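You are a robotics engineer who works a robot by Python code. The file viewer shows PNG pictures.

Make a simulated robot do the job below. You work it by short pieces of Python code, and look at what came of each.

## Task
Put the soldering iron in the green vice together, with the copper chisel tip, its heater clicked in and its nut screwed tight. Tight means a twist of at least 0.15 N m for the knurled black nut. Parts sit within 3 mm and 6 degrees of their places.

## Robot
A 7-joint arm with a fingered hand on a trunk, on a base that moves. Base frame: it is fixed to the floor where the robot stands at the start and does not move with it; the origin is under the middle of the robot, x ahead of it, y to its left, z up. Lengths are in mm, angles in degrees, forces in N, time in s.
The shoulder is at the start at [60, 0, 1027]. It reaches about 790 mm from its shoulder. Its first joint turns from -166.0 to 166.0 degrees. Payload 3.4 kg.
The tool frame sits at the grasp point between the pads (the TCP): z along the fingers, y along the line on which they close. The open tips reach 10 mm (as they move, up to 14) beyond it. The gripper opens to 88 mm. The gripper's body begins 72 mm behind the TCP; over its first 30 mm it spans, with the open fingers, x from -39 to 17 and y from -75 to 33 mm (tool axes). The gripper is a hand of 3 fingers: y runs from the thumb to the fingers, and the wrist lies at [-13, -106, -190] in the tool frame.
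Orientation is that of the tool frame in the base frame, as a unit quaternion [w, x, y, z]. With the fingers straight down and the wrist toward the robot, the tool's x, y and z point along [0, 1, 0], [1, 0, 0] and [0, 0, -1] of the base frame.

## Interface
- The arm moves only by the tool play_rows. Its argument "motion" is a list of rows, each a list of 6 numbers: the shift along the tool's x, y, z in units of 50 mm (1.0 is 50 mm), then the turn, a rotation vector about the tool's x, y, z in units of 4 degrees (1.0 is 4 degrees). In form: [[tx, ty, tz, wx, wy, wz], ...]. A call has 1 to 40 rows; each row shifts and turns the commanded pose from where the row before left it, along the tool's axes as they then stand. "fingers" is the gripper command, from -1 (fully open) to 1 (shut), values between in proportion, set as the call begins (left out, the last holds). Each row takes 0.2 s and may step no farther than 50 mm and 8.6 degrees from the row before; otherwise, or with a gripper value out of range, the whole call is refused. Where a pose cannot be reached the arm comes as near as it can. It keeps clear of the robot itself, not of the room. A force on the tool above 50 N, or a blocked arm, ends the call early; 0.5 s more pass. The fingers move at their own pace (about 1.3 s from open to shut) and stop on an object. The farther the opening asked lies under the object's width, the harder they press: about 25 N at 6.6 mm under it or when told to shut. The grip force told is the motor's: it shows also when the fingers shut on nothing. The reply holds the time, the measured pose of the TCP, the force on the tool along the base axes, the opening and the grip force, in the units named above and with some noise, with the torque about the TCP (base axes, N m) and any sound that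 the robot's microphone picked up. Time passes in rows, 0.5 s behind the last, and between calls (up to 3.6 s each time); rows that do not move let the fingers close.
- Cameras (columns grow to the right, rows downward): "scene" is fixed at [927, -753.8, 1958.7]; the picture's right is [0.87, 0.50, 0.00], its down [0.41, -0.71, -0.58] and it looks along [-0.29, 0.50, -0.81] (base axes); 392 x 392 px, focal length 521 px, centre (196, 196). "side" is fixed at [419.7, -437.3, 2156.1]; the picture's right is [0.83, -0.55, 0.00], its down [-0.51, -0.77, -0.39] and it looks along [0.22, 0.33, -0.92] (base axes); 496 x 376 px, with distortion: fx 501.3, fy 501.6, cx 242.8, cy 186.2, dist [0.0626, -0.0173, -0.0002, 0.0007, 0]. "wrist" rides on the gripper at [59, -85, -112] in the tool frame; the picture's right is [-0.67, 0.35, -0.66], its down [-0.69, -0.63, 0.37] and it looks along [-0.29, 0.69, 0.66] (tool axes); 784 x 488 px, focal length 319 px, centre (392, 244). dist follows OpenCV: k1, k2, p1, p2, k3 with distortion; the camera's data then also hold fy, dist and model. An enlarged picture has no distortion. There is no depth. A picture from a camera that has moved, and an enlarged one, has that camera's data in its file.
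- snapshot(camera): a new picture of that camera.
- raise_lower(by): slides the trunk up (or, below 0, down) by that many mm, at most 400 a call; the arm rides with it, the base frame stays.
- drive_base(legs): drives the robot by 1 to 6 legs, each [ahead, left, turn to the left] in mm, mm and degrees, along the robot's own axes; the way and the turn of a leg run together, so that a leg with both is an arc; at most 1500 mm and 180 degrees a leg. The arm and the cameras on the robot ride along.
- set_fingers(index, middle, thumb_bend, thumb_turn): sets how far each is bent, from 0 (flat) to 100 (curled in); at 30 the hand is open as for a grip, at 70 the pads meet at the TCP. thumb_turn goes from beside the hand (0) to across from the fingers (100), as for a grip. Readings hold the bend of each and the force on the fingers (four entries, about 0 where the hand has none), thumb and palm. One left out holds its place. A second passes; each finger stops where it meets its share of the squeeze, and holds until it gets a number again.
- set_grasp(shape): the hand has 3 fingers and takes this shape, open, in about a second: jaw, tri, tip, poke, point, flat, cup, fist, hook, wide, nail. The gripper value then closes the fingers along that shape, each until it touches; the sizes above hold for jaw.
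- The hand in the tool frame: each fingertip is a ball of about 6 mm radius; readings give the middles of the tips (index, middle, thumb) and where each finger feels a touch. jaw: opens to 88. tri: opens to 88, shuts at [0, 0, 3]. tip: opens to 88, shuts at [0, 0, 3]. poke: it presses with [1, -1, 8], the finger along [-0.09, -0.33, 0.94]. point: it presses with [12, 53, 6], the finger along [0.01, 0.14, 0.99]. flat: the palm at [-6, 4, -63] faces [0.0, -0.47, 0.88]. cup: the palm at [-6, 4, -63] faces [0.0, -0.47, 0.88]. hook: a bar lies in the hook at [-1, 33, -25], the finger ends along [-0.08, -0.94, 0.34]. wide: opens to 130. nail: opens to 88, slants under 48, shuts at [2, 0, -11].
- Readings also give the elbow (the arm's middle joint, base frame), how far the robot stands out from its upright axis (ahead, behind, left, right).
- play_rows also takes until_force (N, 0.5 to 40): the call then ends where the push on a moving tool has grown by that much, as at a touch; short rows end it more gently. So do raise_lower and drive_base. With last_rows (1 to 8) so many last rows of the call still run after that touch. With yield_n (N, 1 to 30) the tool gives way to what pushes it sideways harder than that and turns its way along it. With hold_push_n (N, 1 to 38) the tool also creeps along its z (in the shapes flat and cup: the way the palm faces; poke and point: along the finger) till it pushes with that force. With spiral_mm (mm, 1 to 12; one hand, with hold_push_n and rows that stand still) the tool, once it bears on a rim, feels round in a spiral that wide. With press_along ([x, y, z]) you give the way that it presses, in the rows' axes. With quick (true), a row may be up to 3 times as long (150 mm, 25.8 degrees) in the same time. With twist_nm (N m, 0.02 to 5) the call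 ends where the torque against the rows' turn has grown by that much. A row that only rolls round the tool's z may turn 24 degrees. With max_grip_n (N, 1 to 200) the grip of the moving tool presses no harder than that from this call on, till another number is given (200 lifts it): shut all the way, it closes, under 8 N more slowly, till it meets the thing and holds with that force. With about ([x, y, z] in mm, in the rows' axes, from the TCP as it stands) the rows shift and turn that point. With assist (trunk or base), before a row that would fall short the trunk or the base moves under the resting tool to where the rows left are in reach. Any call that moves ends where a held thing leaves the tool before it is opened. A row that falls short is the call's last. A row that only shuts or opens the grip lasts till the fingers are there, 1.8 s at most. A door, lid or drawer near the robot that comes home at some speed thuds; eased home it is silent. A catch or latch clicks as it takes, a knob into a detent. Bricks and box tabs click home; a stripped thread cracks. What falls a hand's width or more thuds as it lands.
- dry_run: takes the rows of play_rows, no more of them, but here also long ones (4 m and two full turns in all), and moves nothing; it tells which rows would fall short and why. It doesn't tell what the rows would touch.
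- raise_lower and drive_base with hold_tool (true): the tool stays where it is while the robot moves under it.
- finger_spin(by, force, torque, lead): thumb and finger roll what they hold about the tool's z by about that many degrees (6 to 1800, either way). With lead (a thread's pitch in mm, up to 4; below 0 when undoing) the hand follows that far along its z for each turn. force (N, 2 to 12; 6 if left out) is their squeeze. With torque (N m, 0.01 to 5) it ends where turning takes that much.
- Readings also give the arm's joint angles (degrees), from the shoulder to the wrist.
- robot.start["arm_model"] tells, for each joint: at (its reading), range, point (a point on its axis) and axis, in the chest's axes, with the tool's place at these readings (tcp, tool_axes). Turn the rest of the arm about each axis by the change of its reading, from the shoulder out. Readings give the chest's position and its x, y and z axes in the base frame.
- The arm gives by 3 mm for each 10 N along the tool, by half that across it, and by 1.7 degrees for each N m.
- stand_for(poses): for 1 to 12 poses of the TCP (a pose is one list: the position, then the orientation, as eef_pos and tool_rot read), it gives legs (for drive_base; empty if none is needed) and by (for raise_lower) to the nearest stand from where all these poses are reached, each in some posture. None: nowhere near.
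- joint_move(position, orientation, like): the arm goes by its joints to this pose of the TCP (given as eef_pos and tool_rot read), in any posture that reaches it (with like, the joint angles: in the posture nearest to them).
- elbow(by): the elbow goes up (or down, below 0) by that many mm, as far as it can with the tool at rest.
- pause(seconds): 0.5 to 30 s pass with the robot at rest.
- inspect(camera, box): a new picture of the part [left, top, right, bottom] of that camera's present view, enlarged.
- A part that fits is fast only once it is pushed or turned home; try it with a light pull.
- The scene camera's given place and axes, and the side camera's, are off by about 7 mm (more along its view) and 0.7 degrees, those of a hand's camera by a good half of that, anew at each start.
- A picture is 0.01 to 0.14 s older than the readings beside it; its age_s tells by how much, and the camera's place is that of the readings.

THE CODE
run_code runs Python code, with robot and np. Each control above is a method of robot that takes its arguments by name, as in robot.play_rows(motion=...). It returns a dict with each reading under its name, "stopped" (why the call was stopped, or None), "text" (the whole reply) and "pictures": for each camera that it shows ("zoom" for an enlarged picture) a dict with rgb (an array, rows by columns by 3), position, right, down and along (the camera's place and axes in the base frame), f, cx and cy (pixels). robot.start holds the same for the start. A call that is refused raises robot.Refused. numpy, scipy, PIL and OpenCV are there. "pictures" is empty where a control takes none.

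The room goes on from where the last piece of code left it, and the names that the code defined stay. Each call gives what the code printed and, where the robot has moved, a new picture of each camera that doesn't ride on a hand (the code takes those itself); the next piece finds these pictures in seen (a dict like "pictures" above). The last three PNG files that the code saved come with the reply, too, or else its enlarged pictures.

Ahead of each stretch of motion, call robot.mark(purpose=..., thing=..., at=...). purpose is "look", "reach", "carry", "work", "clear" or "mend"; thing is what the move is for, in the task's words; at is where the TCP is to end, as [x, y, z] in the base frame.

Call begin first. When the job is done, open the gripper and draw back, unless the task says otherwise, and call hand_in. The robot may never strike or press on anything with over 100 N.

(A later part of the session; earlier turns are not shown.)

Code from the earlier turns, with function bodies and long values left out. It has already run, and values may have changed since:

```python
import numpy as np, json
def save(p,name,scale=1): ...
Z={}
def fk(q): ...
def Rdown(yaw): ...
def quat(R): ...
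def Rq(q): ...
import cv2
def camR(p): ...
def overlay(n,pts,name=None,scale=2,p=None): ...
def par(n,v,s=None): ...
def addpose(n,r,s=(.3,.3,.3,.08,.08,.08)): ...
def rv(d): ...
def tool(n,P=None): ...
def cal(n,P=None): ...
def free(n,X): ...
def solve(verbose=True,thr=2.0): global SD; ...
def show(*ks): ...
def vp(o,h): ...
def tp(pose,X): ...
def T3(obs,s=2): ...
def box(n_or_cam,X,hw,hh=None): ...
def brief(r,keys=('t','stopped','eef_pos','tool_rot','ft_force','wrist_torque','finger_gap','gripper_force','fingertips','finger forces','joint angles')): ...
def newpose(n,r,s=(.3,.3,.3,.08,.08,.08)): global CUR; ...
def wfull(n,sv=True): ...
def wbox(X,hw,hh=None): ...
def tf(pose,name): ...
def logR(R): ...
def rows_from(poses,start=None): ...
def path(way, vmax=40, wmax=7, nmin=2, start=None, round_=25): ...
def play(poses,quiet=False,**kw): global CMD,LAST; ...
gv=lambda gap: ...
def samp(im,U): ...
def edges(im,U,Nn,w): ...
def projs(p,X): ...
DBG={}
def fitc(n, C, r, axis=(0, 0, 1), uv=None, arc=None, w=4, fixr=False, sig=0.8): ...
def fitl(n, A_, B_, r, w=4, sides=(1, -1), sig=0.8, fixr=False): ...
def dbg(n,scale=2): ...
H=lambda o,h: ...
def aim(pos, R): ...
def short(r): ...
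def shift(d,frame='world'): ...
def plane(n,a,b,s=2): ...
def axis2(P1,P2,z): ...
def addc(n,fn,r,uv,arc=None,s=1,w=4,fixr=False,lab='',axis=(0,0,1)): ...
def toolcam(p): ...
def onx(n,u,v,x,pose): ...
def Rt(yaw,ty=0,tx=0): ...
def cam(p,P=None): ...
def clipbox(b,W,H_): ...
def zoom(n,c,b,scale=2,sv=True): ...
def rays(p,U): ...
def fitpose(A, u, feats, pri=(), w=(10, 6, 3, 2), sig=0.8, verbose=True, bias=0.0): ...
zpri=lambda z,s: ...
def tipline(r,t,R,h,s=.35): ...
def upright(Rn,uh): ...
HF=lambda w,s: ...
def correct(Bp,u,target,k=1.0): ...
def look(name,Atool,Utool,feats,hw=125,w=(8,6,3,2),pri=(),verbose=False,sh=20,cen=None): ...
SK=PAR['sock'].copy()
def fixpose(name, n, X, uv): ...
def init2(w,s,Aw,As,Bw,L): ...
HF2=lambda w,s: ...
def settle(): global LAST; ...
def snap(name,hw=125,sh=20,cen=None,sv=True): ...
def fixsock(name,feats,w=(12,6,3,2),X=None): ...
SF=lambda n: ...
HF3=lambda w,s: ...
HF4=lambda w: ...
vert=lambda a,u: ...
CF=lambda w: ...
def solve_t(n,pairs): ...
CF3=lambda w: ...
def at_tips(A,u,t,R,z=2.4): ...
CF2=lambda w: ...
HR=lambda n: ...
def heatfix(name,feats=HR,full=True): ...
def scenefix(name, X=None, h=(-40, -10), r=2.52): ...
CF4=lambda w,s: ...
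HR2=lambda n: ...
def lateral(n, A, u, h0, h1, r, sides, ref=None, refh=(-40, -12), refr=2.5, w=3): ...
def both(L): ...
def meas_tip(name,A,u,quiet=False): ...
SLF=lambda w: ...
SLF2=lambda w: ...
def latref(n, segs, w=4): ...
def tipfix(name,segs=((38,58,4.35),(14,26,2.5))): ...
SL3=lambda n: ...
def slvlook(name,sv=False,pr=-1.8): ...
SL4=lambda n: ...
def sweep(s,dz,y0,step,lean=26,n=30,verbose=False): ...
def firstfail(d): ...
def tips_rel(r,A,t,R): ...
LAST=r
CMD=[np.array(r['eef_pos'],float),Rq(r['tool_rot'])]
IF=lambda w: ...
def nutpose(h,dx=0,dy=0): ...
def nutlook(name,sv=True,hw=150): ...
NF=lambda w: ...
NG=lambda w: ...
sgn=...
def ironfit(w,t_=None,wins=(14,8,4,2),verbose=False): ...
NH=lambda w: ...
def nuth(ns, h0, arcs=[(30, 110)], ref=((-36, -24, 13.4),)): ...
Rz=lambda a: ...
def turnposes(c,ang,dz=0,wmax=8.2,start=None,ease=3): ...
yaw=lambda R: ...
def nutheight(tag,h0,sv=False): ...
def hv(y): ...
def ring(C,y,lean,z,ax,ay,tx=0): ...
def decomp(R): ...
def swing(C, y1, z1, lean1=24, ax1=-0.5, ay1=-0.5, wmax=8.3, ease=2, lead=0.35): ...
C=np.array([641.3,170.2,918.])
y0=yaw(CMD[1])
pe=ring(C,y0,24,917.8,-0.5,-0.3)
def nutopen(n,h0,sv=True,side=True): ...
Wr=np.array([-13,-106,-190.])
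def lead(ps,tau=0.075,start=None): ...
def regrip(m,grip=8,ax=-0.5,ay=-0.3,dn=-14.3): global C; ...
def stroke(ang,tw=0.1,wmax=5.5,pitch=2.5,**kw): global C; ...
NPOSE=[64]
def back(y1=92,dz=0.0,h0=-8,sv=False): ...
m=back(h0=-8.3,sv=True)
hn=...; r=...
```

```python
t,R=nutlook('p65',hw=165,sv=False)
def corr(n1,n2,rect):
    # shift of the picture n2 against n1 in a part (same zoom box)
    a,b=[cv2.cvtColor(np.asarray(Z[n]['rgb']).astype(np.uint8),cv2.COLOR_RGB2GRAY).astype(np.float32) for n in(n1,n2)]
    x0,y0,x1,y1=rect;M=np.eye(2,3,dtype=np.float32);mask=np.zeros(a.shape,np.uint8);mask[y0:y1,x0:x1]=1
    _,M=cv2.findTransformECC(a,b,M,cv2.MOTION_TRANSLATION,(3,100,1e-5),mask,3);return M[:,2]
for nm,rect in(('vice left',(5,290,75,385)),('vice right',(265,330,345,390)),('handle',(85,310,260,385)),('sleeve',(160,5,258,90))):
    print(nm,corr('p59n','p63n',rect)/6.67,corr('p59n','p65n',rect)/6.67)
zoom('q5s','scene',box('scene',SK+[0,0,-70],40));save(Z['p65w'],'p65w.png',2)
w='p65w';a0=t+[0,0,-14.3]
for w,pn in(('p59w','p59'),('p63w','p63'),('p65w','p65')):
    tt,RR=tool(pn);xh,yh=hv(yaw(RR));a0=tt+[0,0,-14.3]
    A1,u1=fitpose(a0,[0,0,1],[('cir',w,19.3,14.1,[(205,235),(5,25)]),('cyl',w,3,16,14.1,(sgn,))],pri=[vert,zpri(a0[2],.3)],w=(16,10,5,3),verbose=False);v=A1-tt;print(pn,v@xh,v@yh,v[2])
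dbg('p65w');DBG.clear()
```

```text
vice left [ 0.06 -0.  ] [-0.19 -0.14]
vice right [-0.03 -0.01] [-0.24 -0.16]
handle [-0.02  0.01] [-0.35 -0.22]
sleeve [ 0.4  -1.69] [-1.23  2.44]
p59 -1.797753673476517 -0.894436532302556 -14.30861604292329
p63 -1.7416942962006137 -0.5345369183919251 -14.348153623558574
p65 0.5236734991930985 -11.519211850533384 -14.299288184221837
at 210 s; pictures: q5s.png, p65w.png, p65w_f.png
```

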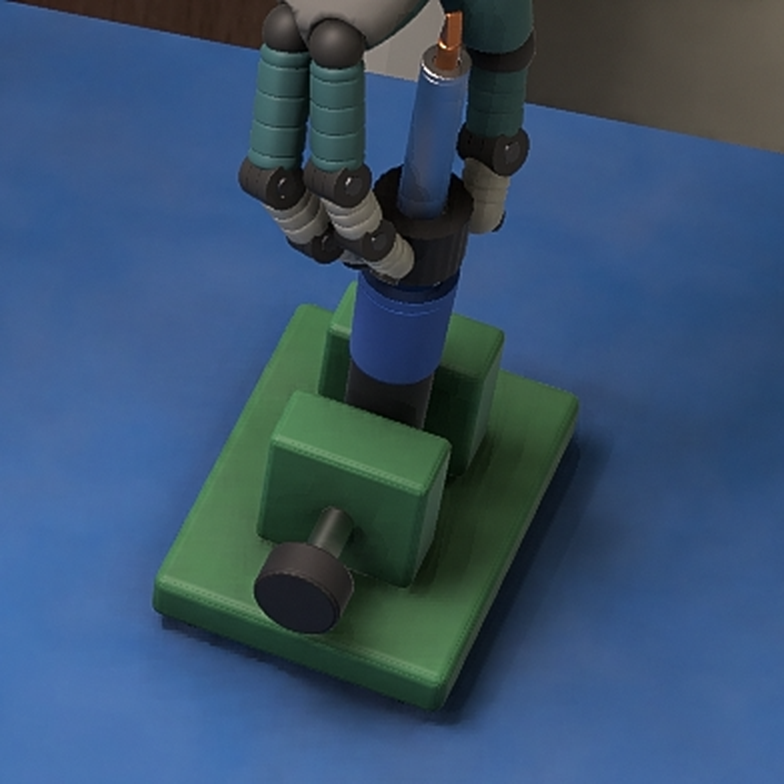

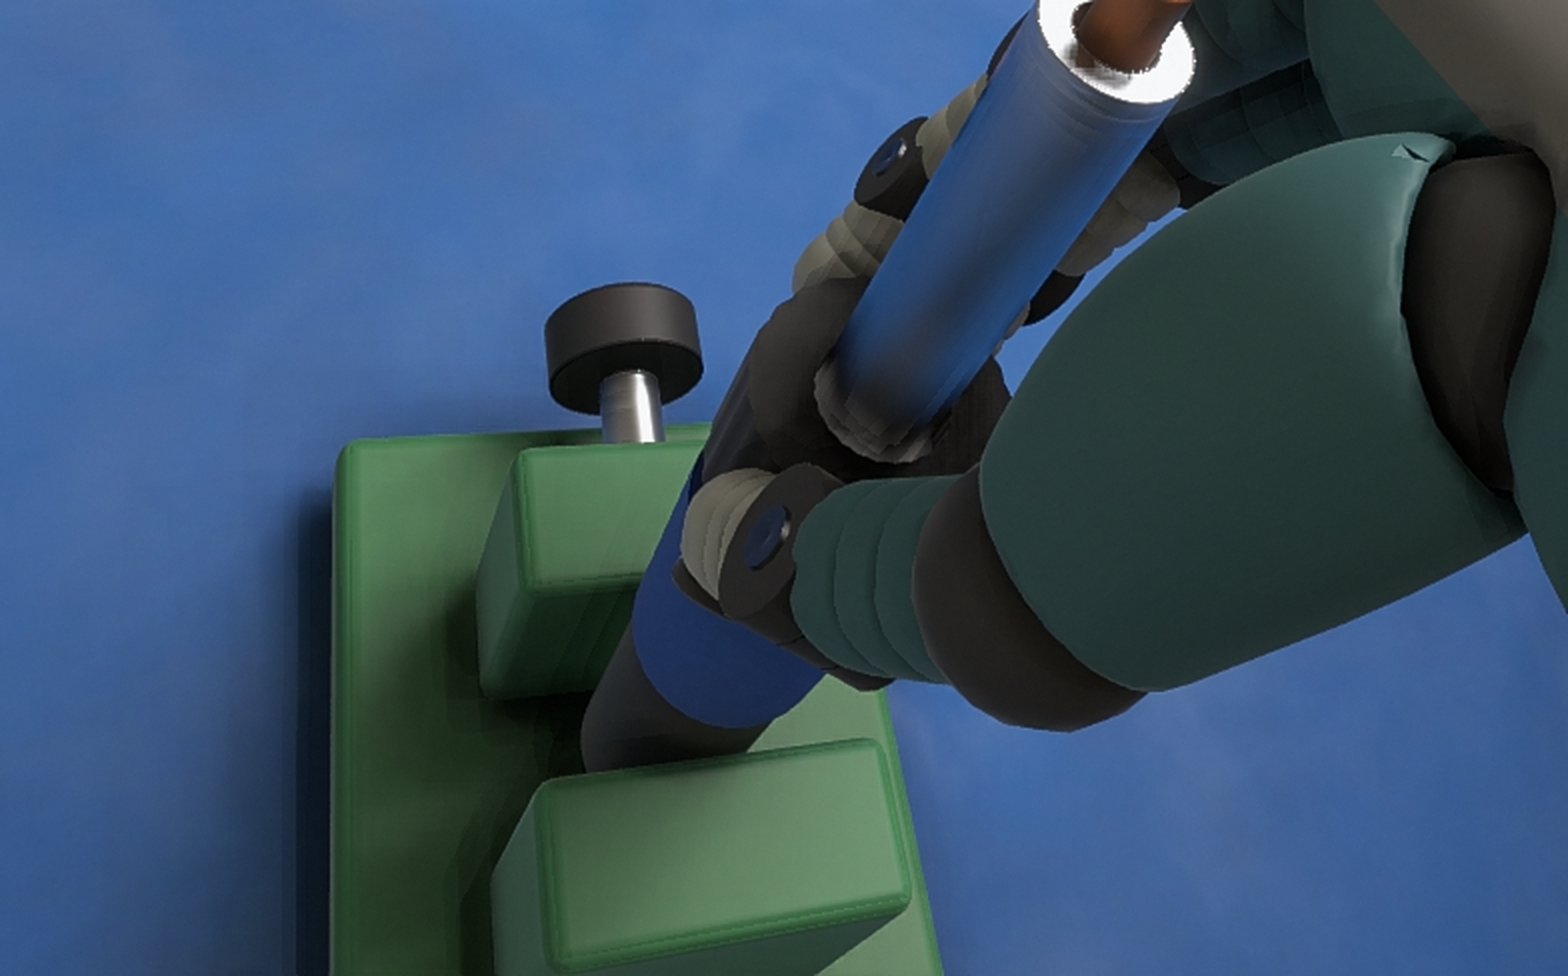

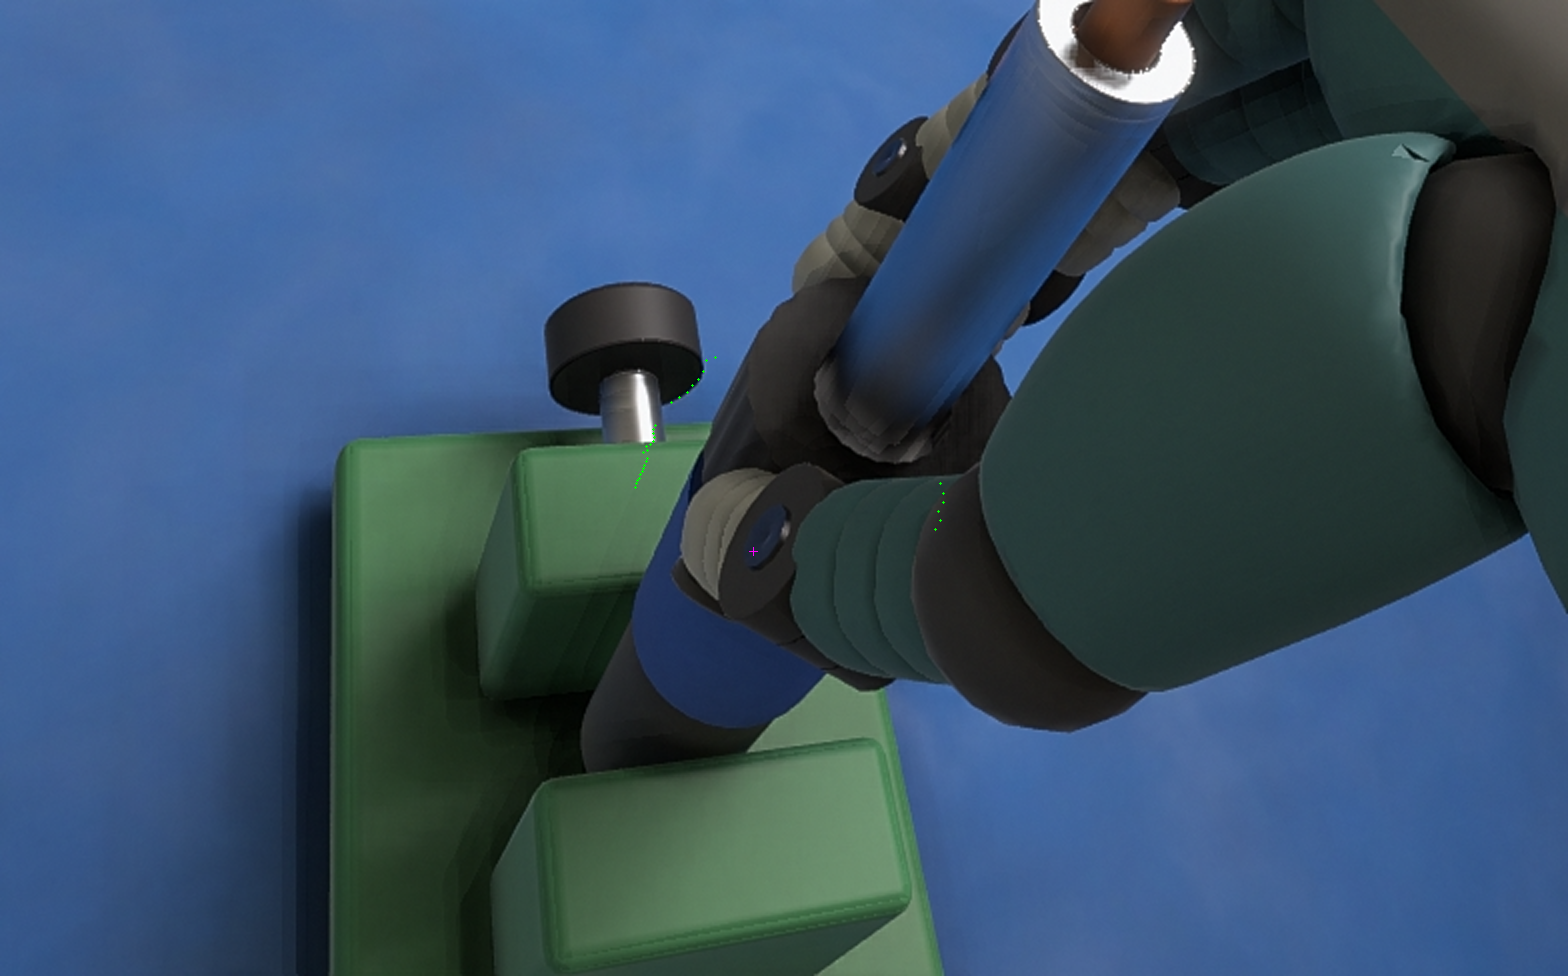

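```python
def back(y1=92,dz=0.0,h0=-8,sv=False,ax=0.3):
    ps=[CMD]+lead(swing(C,y1,CMD[0][2]+dz,ax1=ax,ay1=-0.3,wmax=7.5))
    robot.mark(purpose='reach',thing='knurled black nut',at=[float(x) for x in ps[-1][0]])
    r=play(ps,quiet=True,fingers=gv(42));short(r)
    n='p%d'%NPOSE[0];NPOSE[0]+=1;nutlook(n,hw=165,sv=False);return nutopen(n,h0,sv=sv)
def endlook(h0):
    n='p%d'%NPOSE[0];NPOSE[0]+=1;t,R=nutlook(n,hw=165,sv=False);hn=nutheight(n,h0,True);print('nut bottom h',hn)
    for nm,rect in(('vice left',(5,290,75,385)),('handle',(85,310,260,385))): print('  ',nm,corr('p59n',n+'n',rect)/6.67)
    save(Z[n+'w'],n+'w.png',1)
def cycle(h0,grip=8,ax=0.3,tw=0.13,sv=False):
    m=back(h0=h0,sv=sv,ax=ax)
    if abs(m[0]-ax)<3.5 and abs(m[1]+.3)<3.5 and abs(m[2]+14.3)<3:
        r=regrip(m,grip=grip,ax=ax)
        r=stroke(-212,tw=tw,wmax=5.7,pitch=1.3);endlook(h0-.7);return r
r=cycle(-8.7)
```

```text
err to aim [ 1.09 -0.87 -0.06] [-0.08 -0.21  0.36]
t=219.1; eef_pos=[639.5, 170.7, 917.5]; ft_force=[0.6, -0.3, 0.5]; wrist_torque=[0.0, 0.0, 0.01]; finger_gap=41.0; gripper_force=0.2; fingertips=[[4.7, 26.1, 3.4], [-10.0, 27.4, 3.2], [0.2, -27.4, 1.9]]; finger forces=[0.0, 0.0, 0.0, 0.0, 0.0, 0.1]; bend=[52.0, 51.0, 52.0, 100.0] | stopped: None
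nut rel TCP: side -2.12 along 0.16 down -15.01 | tilt [-0.04 -0.11] | bottom h by sleeve top -9.00
  side camera h -8.53
  err to aim [ 0.89 -0.91 -0.94] [-0.08 -0.21  0.36]
t=220.6; eef_pos=[641.7, 171.2, 915.9]; ft_force=[0.6, -0.9, -0.6]; wrist_torque=[0.0, -0.01, 0.0]; finger_gap=23.6; gripper_force=7.1; fingertips=[[5.3, 16.0, 2.0], [-10.1, 15.3, 2.5], [0.1, -19.1, 2.0]]; finger forces=[3.4, 2.0, 0.0, 0.0, 5.6, 0.2]; bend=[62.0, 62.0, 58.0, 100.0] | stopped: None
   > mean force: [-0.04, 0.28, 0.21]
   > touch: [[3.3, 12.0, 3.1], [-8.3, 11.3, 5.1], [0.1, -14.9, 1.8]]
  err to aim [ 3.09 -3.39 -1.48] [-0.43 -0.02  0.17]
t=230.1; eef_pos=[643.2, 168.3, 914.6]; ft_force=[1.6, -2.4, 1.0]; wrist_torque=[0.01, 0.02, 0.03]; finger_gap=20.7; gripper_force=8.2; fingertips=[[5.9, 13.4, 3.1], [-9.3, 15.9, 2.6], [1.6, -17.8, 3.3]]; finger forces=[3.5, 4.8, 0.1, 0.0, 6.1, 0.0]; bend=[63.0, 61.0, 60.0, 100.0] | stopped: None
   > touch: [[4.2, 11.1, 1.7], [-9.3, 12.1, 3.0], [0.5, -14.2, 1.5]]
yaw -120.00000000000001 [-55.5, 72.1, -70.9, 57.1, 23.3, 98.6, 143.9]
nut bottom h -9.284122234391248
   vice left [ 0.02 -0.04]
   handle [-0.08  0.03]
at 230 s; pictures: scene, side, p67n_f.png, p67w.png
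```

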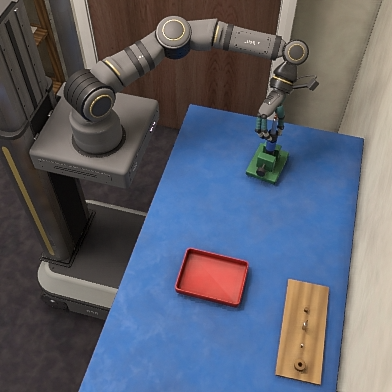

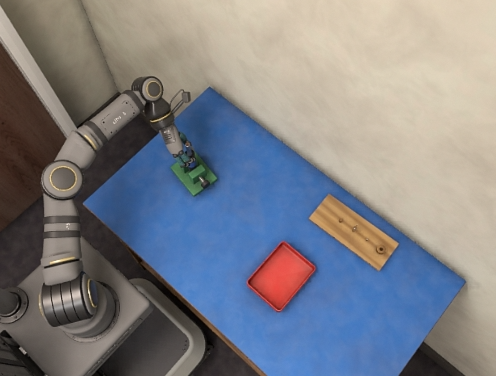

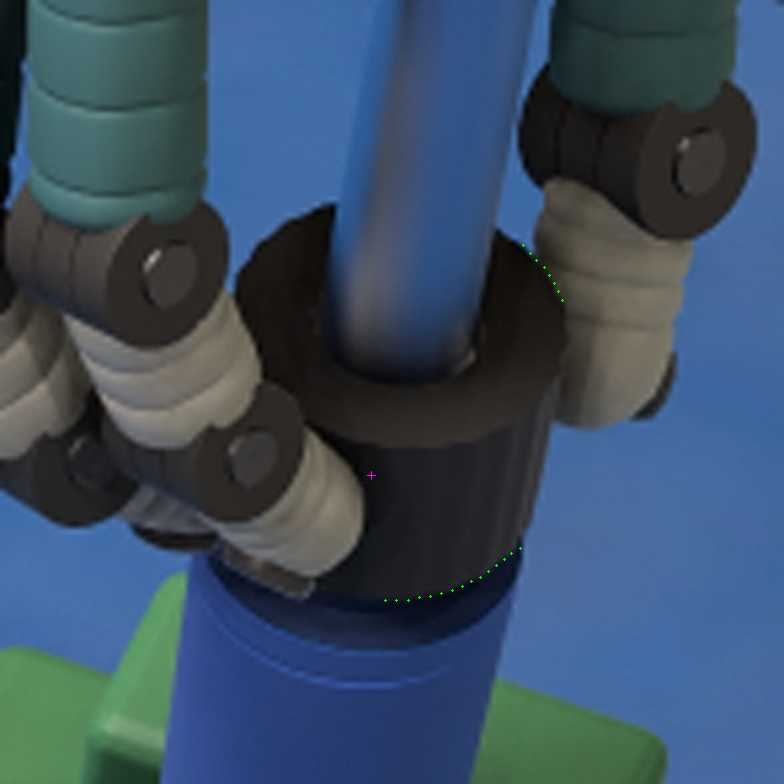

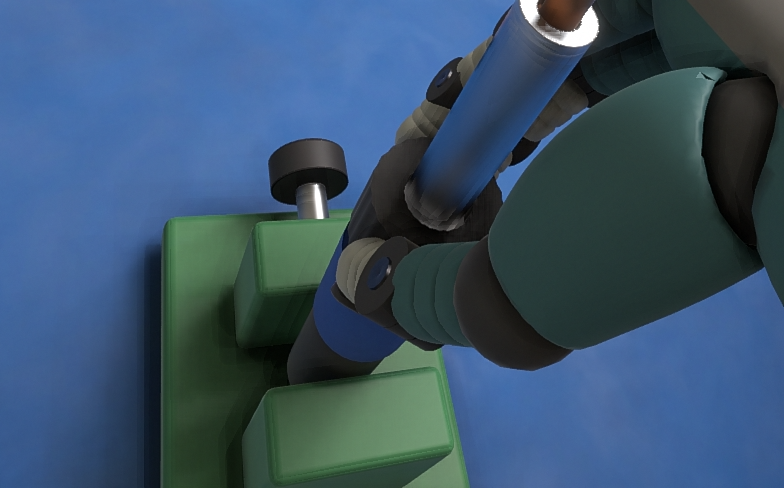

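```python
r=cycle(-9.8,tw=0.105)
```

```text
err to aim [ 2.09 -2.21 -3.18] [-0.31 -0.1   0.41]
t=238.3; eef_pos=[642.9, 169.9, 912.9]; ft_force=[-0.4, -0.1, 0.2]; wrist_torque=[-0.01, 0.03, 0.04]; finger_gap=41.0; gripper_force=0.0; fingertips=[[4.7, 27.3, 3.0], [-9.5, 27.4, 4.3], [1.0, -27.2, 2.6]]; finger forces=[0.0, 0.0, 0.1, 0.0, 0.0, 0.0]; bend=[51.0, 51.0, 52.0, 100.0] | stopped: None
nut rel TCP: side 1.01 along 0.58 down -13.37 | tilt [-0.03 -0.07] | bottom h by sleeve top -9.79
  side camera h -9.40
  err to aim [ 0.33 -0.66 -1.81] [-0.31 -0.1   0.41]
t=239.9; eef_pos=[640.4, 172.3, 915.2]; ft_force=[-2.1, 0.7, 0.7]; wrist_torque=[-0.01, -0.01, 0.01]; finger_gap=20.5; gripper_force=8.1; fingertips=[[5.6, 13.5, 2.4], [-10.7, 15.6, 2.6], [0.4, -18.7, 3.2]]; finger forces=[5.3, 3.1, 0.0, 0.0, 7.9, 0.0]; bend=[63.0, 62.0, 59.0, 100.0] | stopped: None
   > mean force: [-0.27, 0.66, 0.04]
   > touch: [[4.7, 10.9, 2.8], [-9.0, 11.1, 4.3], [-1.2, -15.1, 1.7]]
  err to aim [ 3.03 -4.24 -0.44] [-0.53 -0.22  0.4 ]
t=249.7; eef_pos=[642.4, 168.3, 915.8]; ft_force=[3.6, -5.1, 0.0]; wrist_torque=[0.0, 0.03, -0.01]; finger_gap=18.6; gripper_force=8.4; fingertips=[[5.4, 14.0, 4.2], [-8.8, 16.2, 4.6], [1.1, -18.1, 2.8]]; finger forces=[5.0, 4.6, 0.0, 0.0, 6.9, 0.0]; bend=[62.0, 61.0, 60.0, 100.0] | stopped: None
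   > touch: [[4.4, 11.5, 3.3], [-9.1, 11.2, 3.9], [1.1, -14.2, 2.9]]
yaw -120.00000000000001 [-56.1, 73.2, -72.9, 57.3, 25.0, 98.8, 143.0]
nut bottom h -10.108635624974113
   vice left [ 0.01 -0.07]
   handle [-0.07  0.04]
at 250 s; pictures: scene, side, p69n_f.png, p69w.png
```

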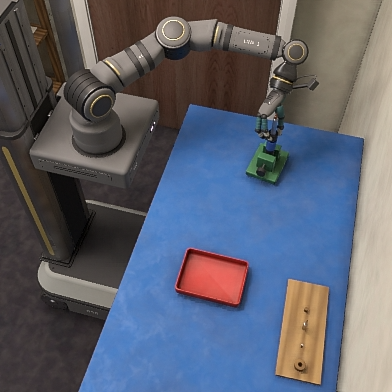

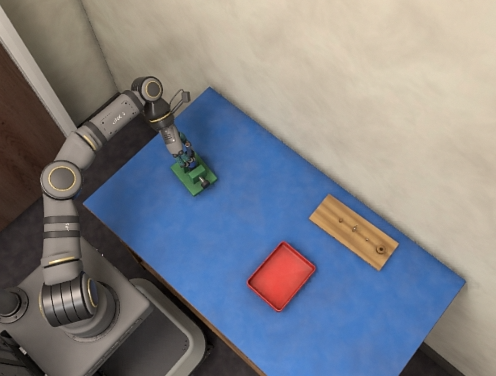

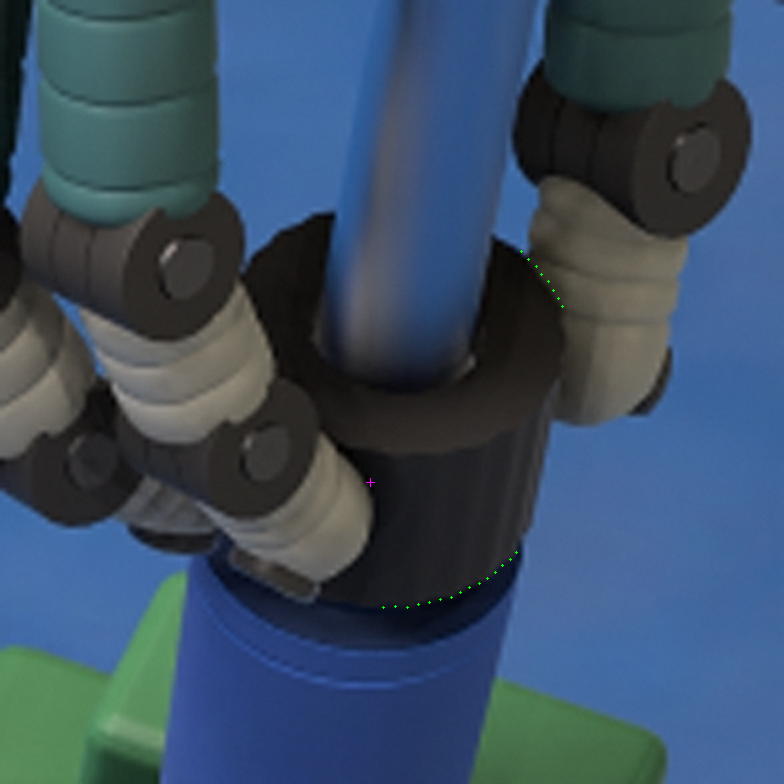

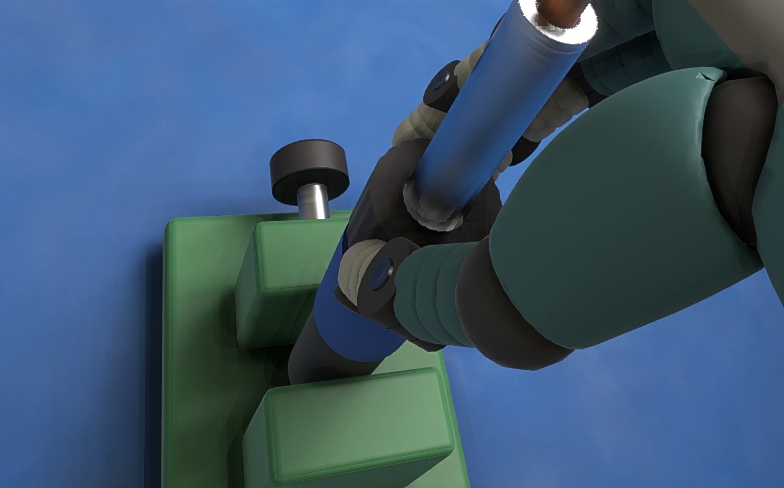

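```python
AX=(-1.0,-1.3);MT=(-0.6,-0.3)
C=C+[0.45,-0.97,0]
def back(y1=92,dz=0.0,h0=-8,sv=False):
    ps=[CMD]+lead(swing(C,y1,CMD[0][2]+dz,ax1=AX[0],ay1=AX[1],wmax=7.5))
    robot.mark(purpose='reach',thing='knurled black nut',at=[float(x) for x in ps[-1][0]])
    r=play(ps,quiet=True,fingers=gv(42));short(r)
    n='p%d'%NPOSE[0];NPOSE[0]+=1;nutlook(n,hw=165,sv=False);return nutopen(n,h0,sv=sv,side=y1>70)
def regrip(m,grip=8,k=0.7,dn=-14.3):
    global C
    xh,yh=hv(yaw(CMD[1]));d=k*((m[0]-MT[0])*xh+(m[1]-MT[1])*yh+np.array([0,0,m[2]-dn]));p1=CMD[0]+d
    C=p1+AX[0]*xh+AX[1]*yh
    robot.mark(purpose='work',thing='knurled black nut',at=[float(x) for x in p1])
    r=play([(p1,CMD[1])]*5,quiet=True,fingers=1,max_grip_n=grip);short(r);return r
def cycle(h0,grip=8,tw=0.105,sv=False):
    m=back(h0=h0,sv=sv)
    if abs(m[0]-MT[0])<3.5 and abs(m[1]-MT[1])<3.5 and abs(m[2]+14.3)<3:
        r=regrip(m,grip=grip)
        r=stroke(-212,tw=tw,wmax=5.7,pitch=1.5);endlook(h0-.5);return r
r=cycle(-10.6)
```

```text
err to aim [ 2.51 -2.34 -1.14] [-0.28 -0.33  0.52]
t=258.6; eef_pos=[641.7, 170.6, 915.1]; ft_force=[-0.7, -0.5, 0.1]; wrist_torque=[-0.03, 0.01, -0.04]; finger_gap=41.5; gripper_force=0.0; fingertips=[[4.7, 26.3, 4.3], [-9.5, 27.4, 2.5], [-0.1, -27.5, 1.4]]; finger forces=[0.1, 0.1, 0.0, 0.0, 0.1, 0.0]; bend=[50.0, 51.0, 50.0, 100.0] | stopped: None
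nut rel TCP: side 0.28 along -0.56 down -15.26 | tilt [-0.02 -0.06] | bottom h by sleeve top -10.59
  side camera h -10.30
  err to aim [ 1.32 -1.54 -0.47] [-0.28 -0.33  0.52]
t=260.9; eef_pos=[639.9, 171.2, 915.1]; ft_force=[-1.0, -0.2, 0.9]; wrist_torque=[0.03, 0.02, -0.03]; finger_gap=21.0; gripper_force=6.1; fingertips=[[5.7, 15.0, 4.3], [-9.2, 16.4, 3.5], [0.2, -18.5, 1.8]]; finger forces=[3.5, 2.2, 0.0, 0.0, 5.8, 0.1]; bend=[62.0, 61.0, 58.0, 100.0] | stopped: None
   > mean force: [-0.57, 0.15, 0.2]
   > touch: [[4.4, 11.4, 3.1], [-7.8, 10.9, 3.9], [-0.3, -15.3, 1.9]]
  err to aim [ 4.66 -3.55 -2.29] [-0.51 -0.23  0.29]
t=270.6; eef_pos=[644.5, 166.3, 912.4]; ft_force=[5.3, -2.7, 0.2]; wrist_torque=[-0.01, -0.04, -0.01]; finger_gap=19.8; gripper_force=8.3; fingertips=[[4.9, 12.0, 2.9], [-8.4, 16.4, 3.1], [2.3, -18.1, 3.8]]; finger forces=[4.5, 3.4, 0.0, 0.0, 7.0, 0.1]; bend=[65.0, 61.0, 60.0, 100.0] | stopped: None
   > touch: [[3.6, 9.3, 2.5], [-9.0, 11.9, 2.1], [0.2, -14.0, 1.1]]
yaw -120.00000000000001 [-56.4, 74.4, -74.9, 57.7, 27.0, 98.9, 142.1]
nut bottom h -10.833022096411241
   vice left [-0.09 -0.08]
   handle [-0.16  0.09]
at 271 s; pictures: scene, side, p71n_f.png, p71w.png
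```

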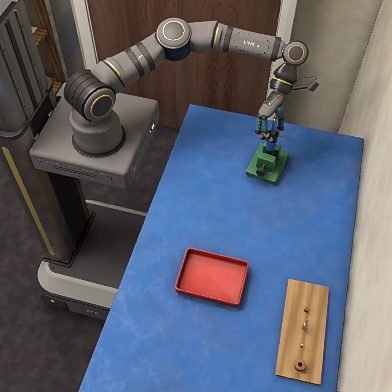

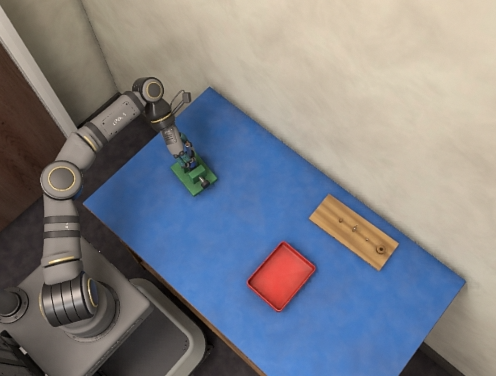

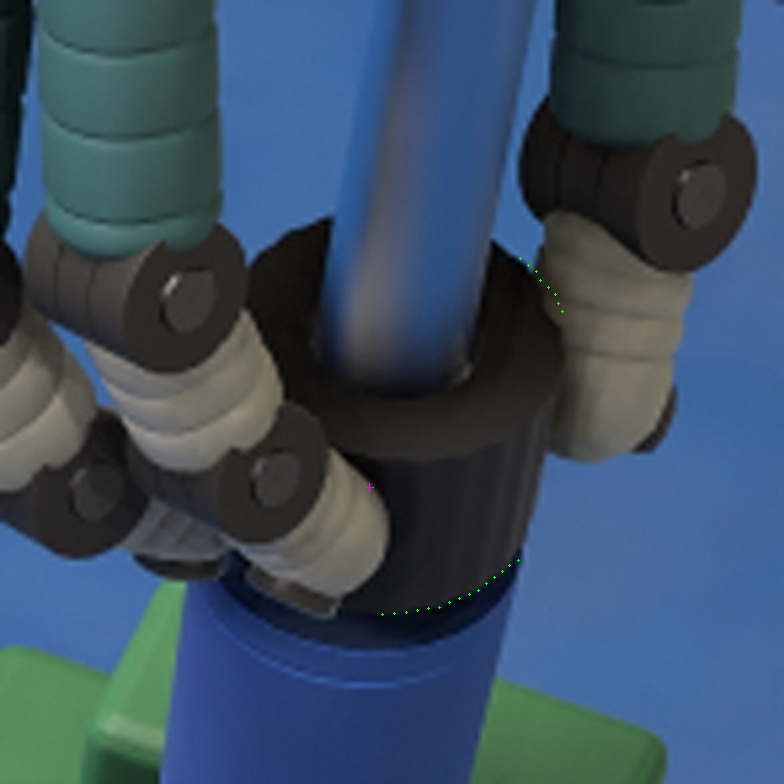

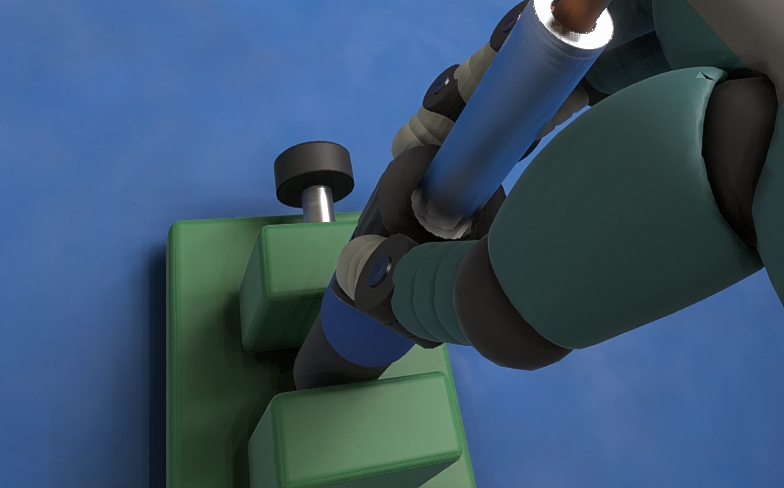

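```python
def lead(ps,tau=0.06,start=None):
    allp=[start or CMD]+ps+[ps[-1]];w=np.array([p+R_@Wr for p,R_ in allp])
    out=[(p+tau*np.exp(-((yaw(R_)+5)/55)**2)*(w[k+2]-w[k])/0.4*[1,1,0],R_) for k,(p,R_) in enumerate(ps)]
    return out[:-1]+[ps[-1]]
AXo=AX;AX=(-0.7,-0.7);xh,yh=hv(92);C=C+(AX[0]-AXo[0])*xh+(AX[1]-AXo[1])*yh
r=cycle(-11.4)
```

```text
err to aim [ 2.22 -2.54 -3.39] [-0.4  -0.22 -0.04]
t=279.5; eef_pos=[640.8, 170.2, 911.3]; ft_force=[0.3, -0.3, -0.8]; wrist_torque=[-0.04, 0.0, -0.01]; finger_gap=41.2; gripper_force=0.1; fingertips=[[5.0, 26.5, 2.4], [-8.2, 27.3, 3.3], [-0.2, -28.0, 3.3]]; finger forces=[0.1, 0.0, 0.1, 0.0, 0.0, 0.0]; bend=[51.0, 51.0, 51.0, 100.0] | stopped: None
nut rel TCP: side -1.28 along 0.54 down -12.84 | tilt [-0.03 -0.08] | bottom h by sleeve top -11.58
  side camera h -11.23
  err to aim [ 1.07 -2.55 -1.91] [-0.42 -0.22 -0.15]
t=281.1; eef_pos=[640.1, 170.8, 913.8]; ft_force=[-0.7, -0.3, 0.0]; wrist_torque=[-0.01, -0.02, 0.03]; finger_gap=22.5; gripper_force=5.8; fingertips=[[5.1, 16.2, 2.3], [-8.4, 15.7, 2.6], [-0.1, -17.5, 1.8]]; finger forces=[3.7, 2.7, 0.0, 0.0, 7.0, 0.0]; bend=[61.0, 61.0, 60.0, 100.0] | stopped: None
   > mean force: [0.38, 0.01, 0.29]
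   > touch: [[2.8, 13.3, 1.7], [-7.7, 13.4, 3.7], [1.2, -14.3, 3.3]]
  err to aim [ 3.19 -2.52 -2.53] [-0.61 -0.46 -0.07]
t=290.2; eef_pos=[643.2, 169.2, 912.3]; ft_force=[2.1, -2.9, -0.3]; wrist_torque=[0.01, 0.0, 0.04]; finger_gap=20.7; gripper_force=8.0; fingertips=[[5.1, 16.2, 2.3], [-8.7, 16.9, 3.4], [0.7, -18.2, 3.3]]; finger forces=[4.6, 3.9, 0.1, 0.0, 6.4, 0.0]; bend=[61.0, 60.0, 61.0, 100.0] | stopped: None
   > touch: [[4.0, 11.6, 3.2], [-8.2, 12.6, 3.7], [-1.3, -12.7, 2.4]]
yaw -120.00000000000001 [-56.0, 74.6, -74.8, 56.6, 27.1, 99.7, 142.9]
nut bottom h -11.720267480498137
   vice left [-0.09 -0.09]
   handle [-0.14  0.07]
at 290 s; pictures: scene, side, p73n_f.png, p73w.png
```

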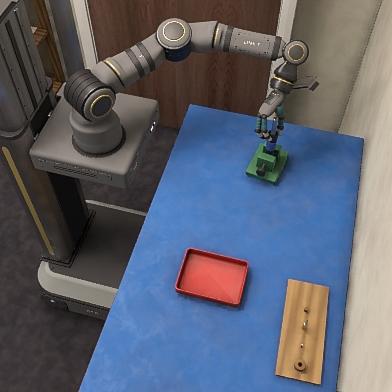

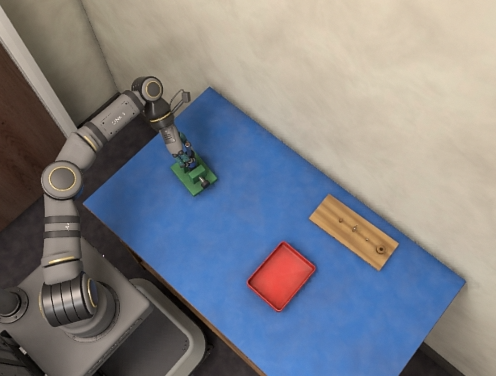

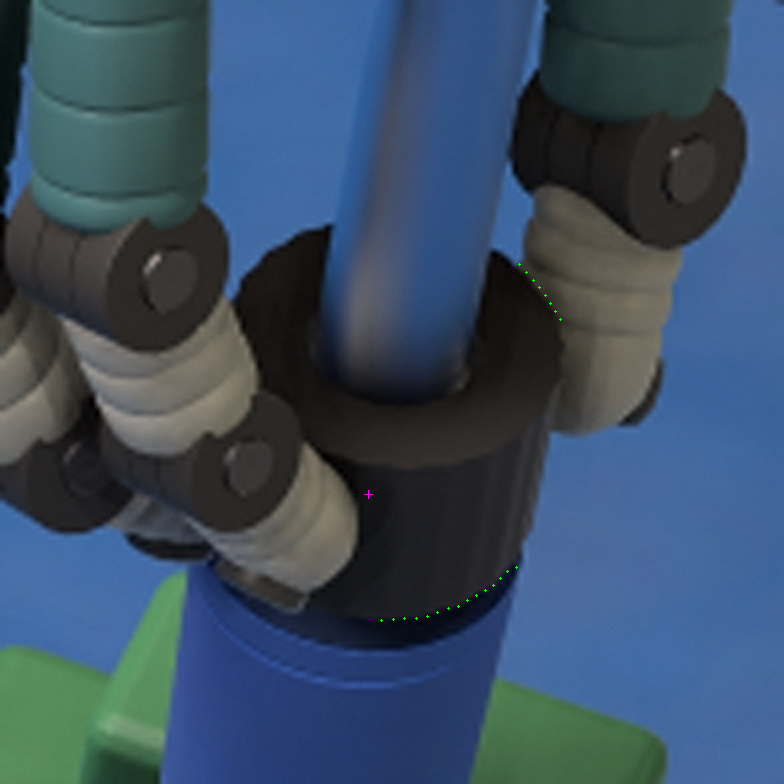

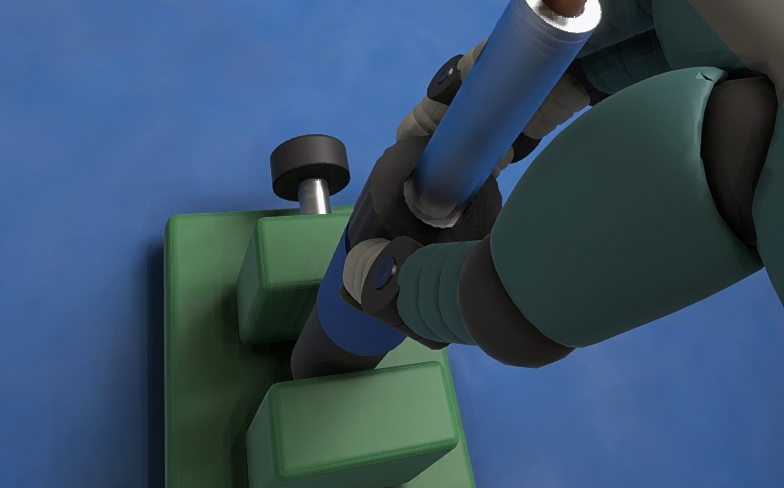

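```python
r=cycle(-12.3)
```

```text
err to aim [ 1.97 -4.45 -2.63] [-0.4  -0.11 -0.04]
t=298.4; eef_pos=[641.0, 168.9, 912.2]; ft_force=[0.0, -0.8, 1.0]; wrist_torque=[-0.01, -0.03, -0.01]; finger_gap=39.8; gripper_force=0.0; fingertips=[[5.0, 27.5, 2.7], [-8.6, 26.9, 4.7], [-0.4, -27.8, 3.3]]; finger forces=[0.0, 0.0, 0.0, 0.1, 0.0, 0.0]; bend=[51.0, 50.0, 52.0, 100.0] | stopped: None
nut rel TCP: side -0.30 along 0.68 down -13.43 | tilt [-0.05 -0.07] | bottom h by sleeve top -12.37
  side camera h -11.99
  err to aim [ 2.21 -2.53 -2.24] [-0.38 -0.22  0.07]
t=300.1; eef_pos=[641.0, 171.5, 913.2]; ft_force=[-1.0, -0.5, 0.6]; wrist_torque=[0.02, -0.03, 0.04]; finger_gap=19.8; gripper_force=7.9; fingertips=[[5.8, 16.2, 3.1], [-10.1, 15.6, 3.9], [0.6, -18.8, 3.3]]; finger forces=[4.1, 3.4, 0.1, 0.0, 7.4, 0.0]; bend=[61.0, 61.0, 60.0, 100.0] | stopped: None
   > mean force: [-0.74, -0.12, -0.21]
   > touch: [[4.2, 11.9, 3.2], [-8.7, 12.4, 3.6], [0.2, -14.7, 2.3]]
  err to aim [ 2.53 -0.5  -1.56] [-0.59 -0.43 79.85]
t=306.9; eef_pos=[642.3, 171.9, 913.0]; ft_force=[0.3, -0.2, 0.2]; wrist_torque=[-0.01, -0.02, 0.1]; finger_gap=20.4; gripper_force=8.6; fingertips=[[5.0, 15.0, 3.5], [-9.5, 16.6, 4.7], [1.1, -17.3, 1.8]]; finger forces=[3.5, 4.8, 0.1, 0.1, 6.9, 0.0]; bend=[62.0, 60.0, 60.0, 100.0] | stopped: stopped in row 26: the torque grew by the amount asked; the commanded pose is now the measured one
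   > touch: [[4.0, 11.0, 1.2], [-9.0, 13.8, 4.5], [-0.1, -12.9, 2.4]]
   > stopped in row 26: the torque grew by the amount asked; the commanded pose is now the measured one
yaw -40.14617226524736 [-82.7, 41.4, -72.7, 115.8, 17.9, 19.1, 74.0]
nut bottom h -12.10432648021822
   vice left [ 0.73 -6.15]
   handle [-2.31 -0.22]
at 307 s; pictures: scene, side, p75n_f.png, p75w.png
```

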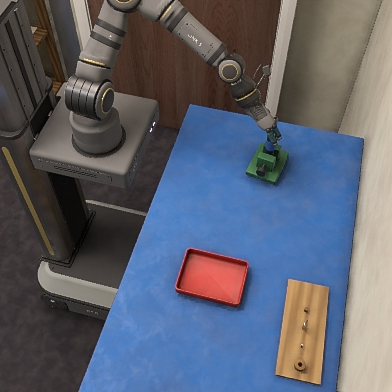

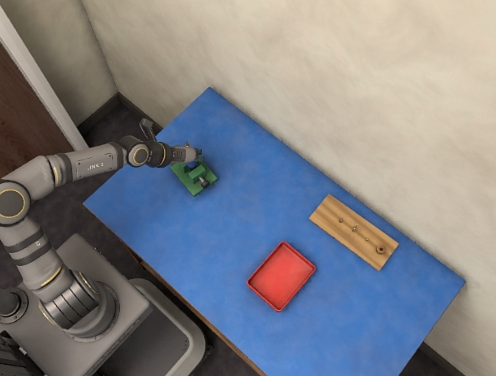

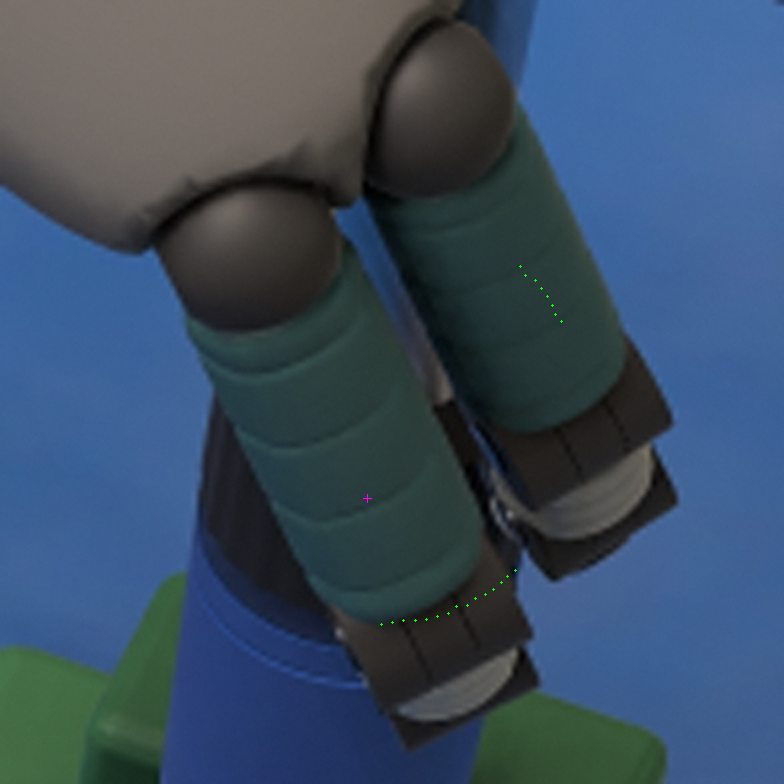

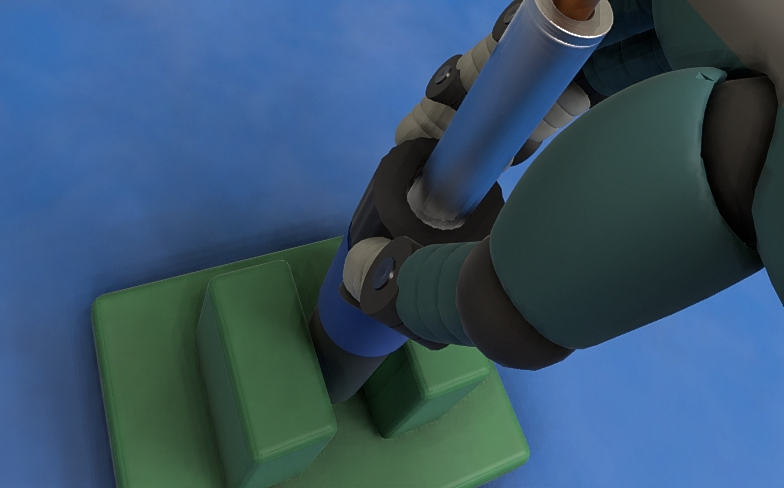

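```python
robot.mark(purpose='work',thing='knurled black nut',at=[float(x) for x in CMD[0]])
r=play([CMD]*3,quiet=True,max_grip_n=15);short(r)
p0,R0=CMD;cl=R0.T@(C-p0)
ps=[(C+Rz(-a)@(p0-C),Rz(-a)@R0) for a in np.arange(1.25,36,1.25)]
r=play(ps,quiet=True,twist_nm=0.125);short(r);C=CMD[0]+CMD[1]@cl;print(yaw(CMD[1]))
```

```text
err to aim [0.2 0.2 0.1] [-0.05  0.1   0.01]
t=307.7; eef_pos=[642.5, 172.1, 913.1]; ft_force=[1.0, -0.3, -0.1]; wrist_torque=[-0.04, 0.03, 0.05]; finger_gap=18.9; gripper_force=14.6; fingertips=[[5.7, 14.1, 2.7], [-8.6, 16.8, 4.3], [0.3, -17.2, 2.3]]; finger forces=[8.2, 7.4, 0.0, 0.0, 13.4, 0.1]; bend=[63.0, 60.0, 61.0, 100.0] | stopped: None
   > mean force: [0.28, -0.81, 0.2]
   > touch: [[4.7, 11.8, 2.9], [-9.0, 12.4, 4.1], [-0.6, -13.0, 1.5]]
  err to aim [ 3.53  2.28 -0.6 ] [-0.31  0.2  11.22]
t=315.8; eef_pos=[645.7, 173.6, 912.4]; ft_force=[6.0, -1.8, -0.2]; wrist_torque=[-0.04, -0.02, 0.18]; finger_gap=20.3; gripper_force=15.2; fingertips=[[5.5, 13.0, 2.0], [-10.8, 16.4, 3.4], [1.0, -15.4, 2.5]]; finger forces=[7.4, 10.2, 0.1, 0.0, 10.9, 0.0]; bend=[65.0, 60.0, 61.0, 100.0] | stopped: stopped in row 21: the torque grew by the amount asked; the commanded pose is now the measured one
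   > touch: [[3.0, 9.4, 1.1], [-10.2, 14.1, 4.0], [-0.5, -11.8, 1.0]]
   > stopped in row 21: the torque grew by the amount asked; the commanded pose is now the measured one
-63.922947181615974
at 316 s; pictures: scene, side
```

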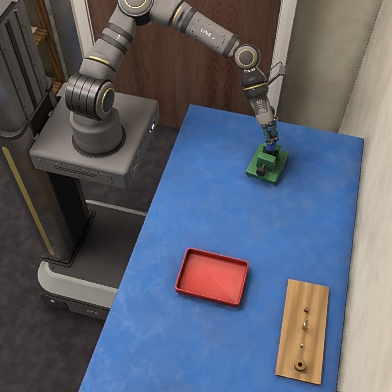

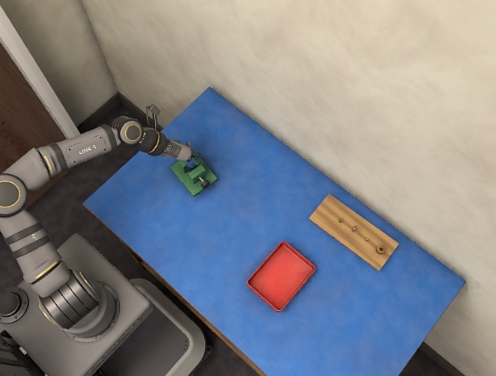

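```python
def meantq(n=6):
    global LAST
    T_,F_,P_=[],[],[]
    for i in range(n):
        r=robot.pause(seconds=0.5);T_.append(r['wrist_torque']);F_.append(r['ft_force']);P_.append(r['eef_pos'])
    LAST=r;print('torque z',[x[2] for x in T_],'mean',np.mean(T_,0),'force',np.mean(F_,0),'pos',np.mean(P_,0));return np.mean(T_,0),np.mean(F_,0),np.mean(P_,0)
tq=meantq(4)
n='p%d'%NPOSE[0];NPOSE[0]+=1;t,R=nutlook(n,hw=165,sv=True)
```

```text
torque z [0.2, 0.18, 0.14, 0.11] mean [-0.03 -0.03  0.16] force [ 5.72 -2.1   0.02] pos [645.77 173.62 912.48]
at 318 s; pictures: scene, side, p76w.png, p76s.png, p76d.png
```

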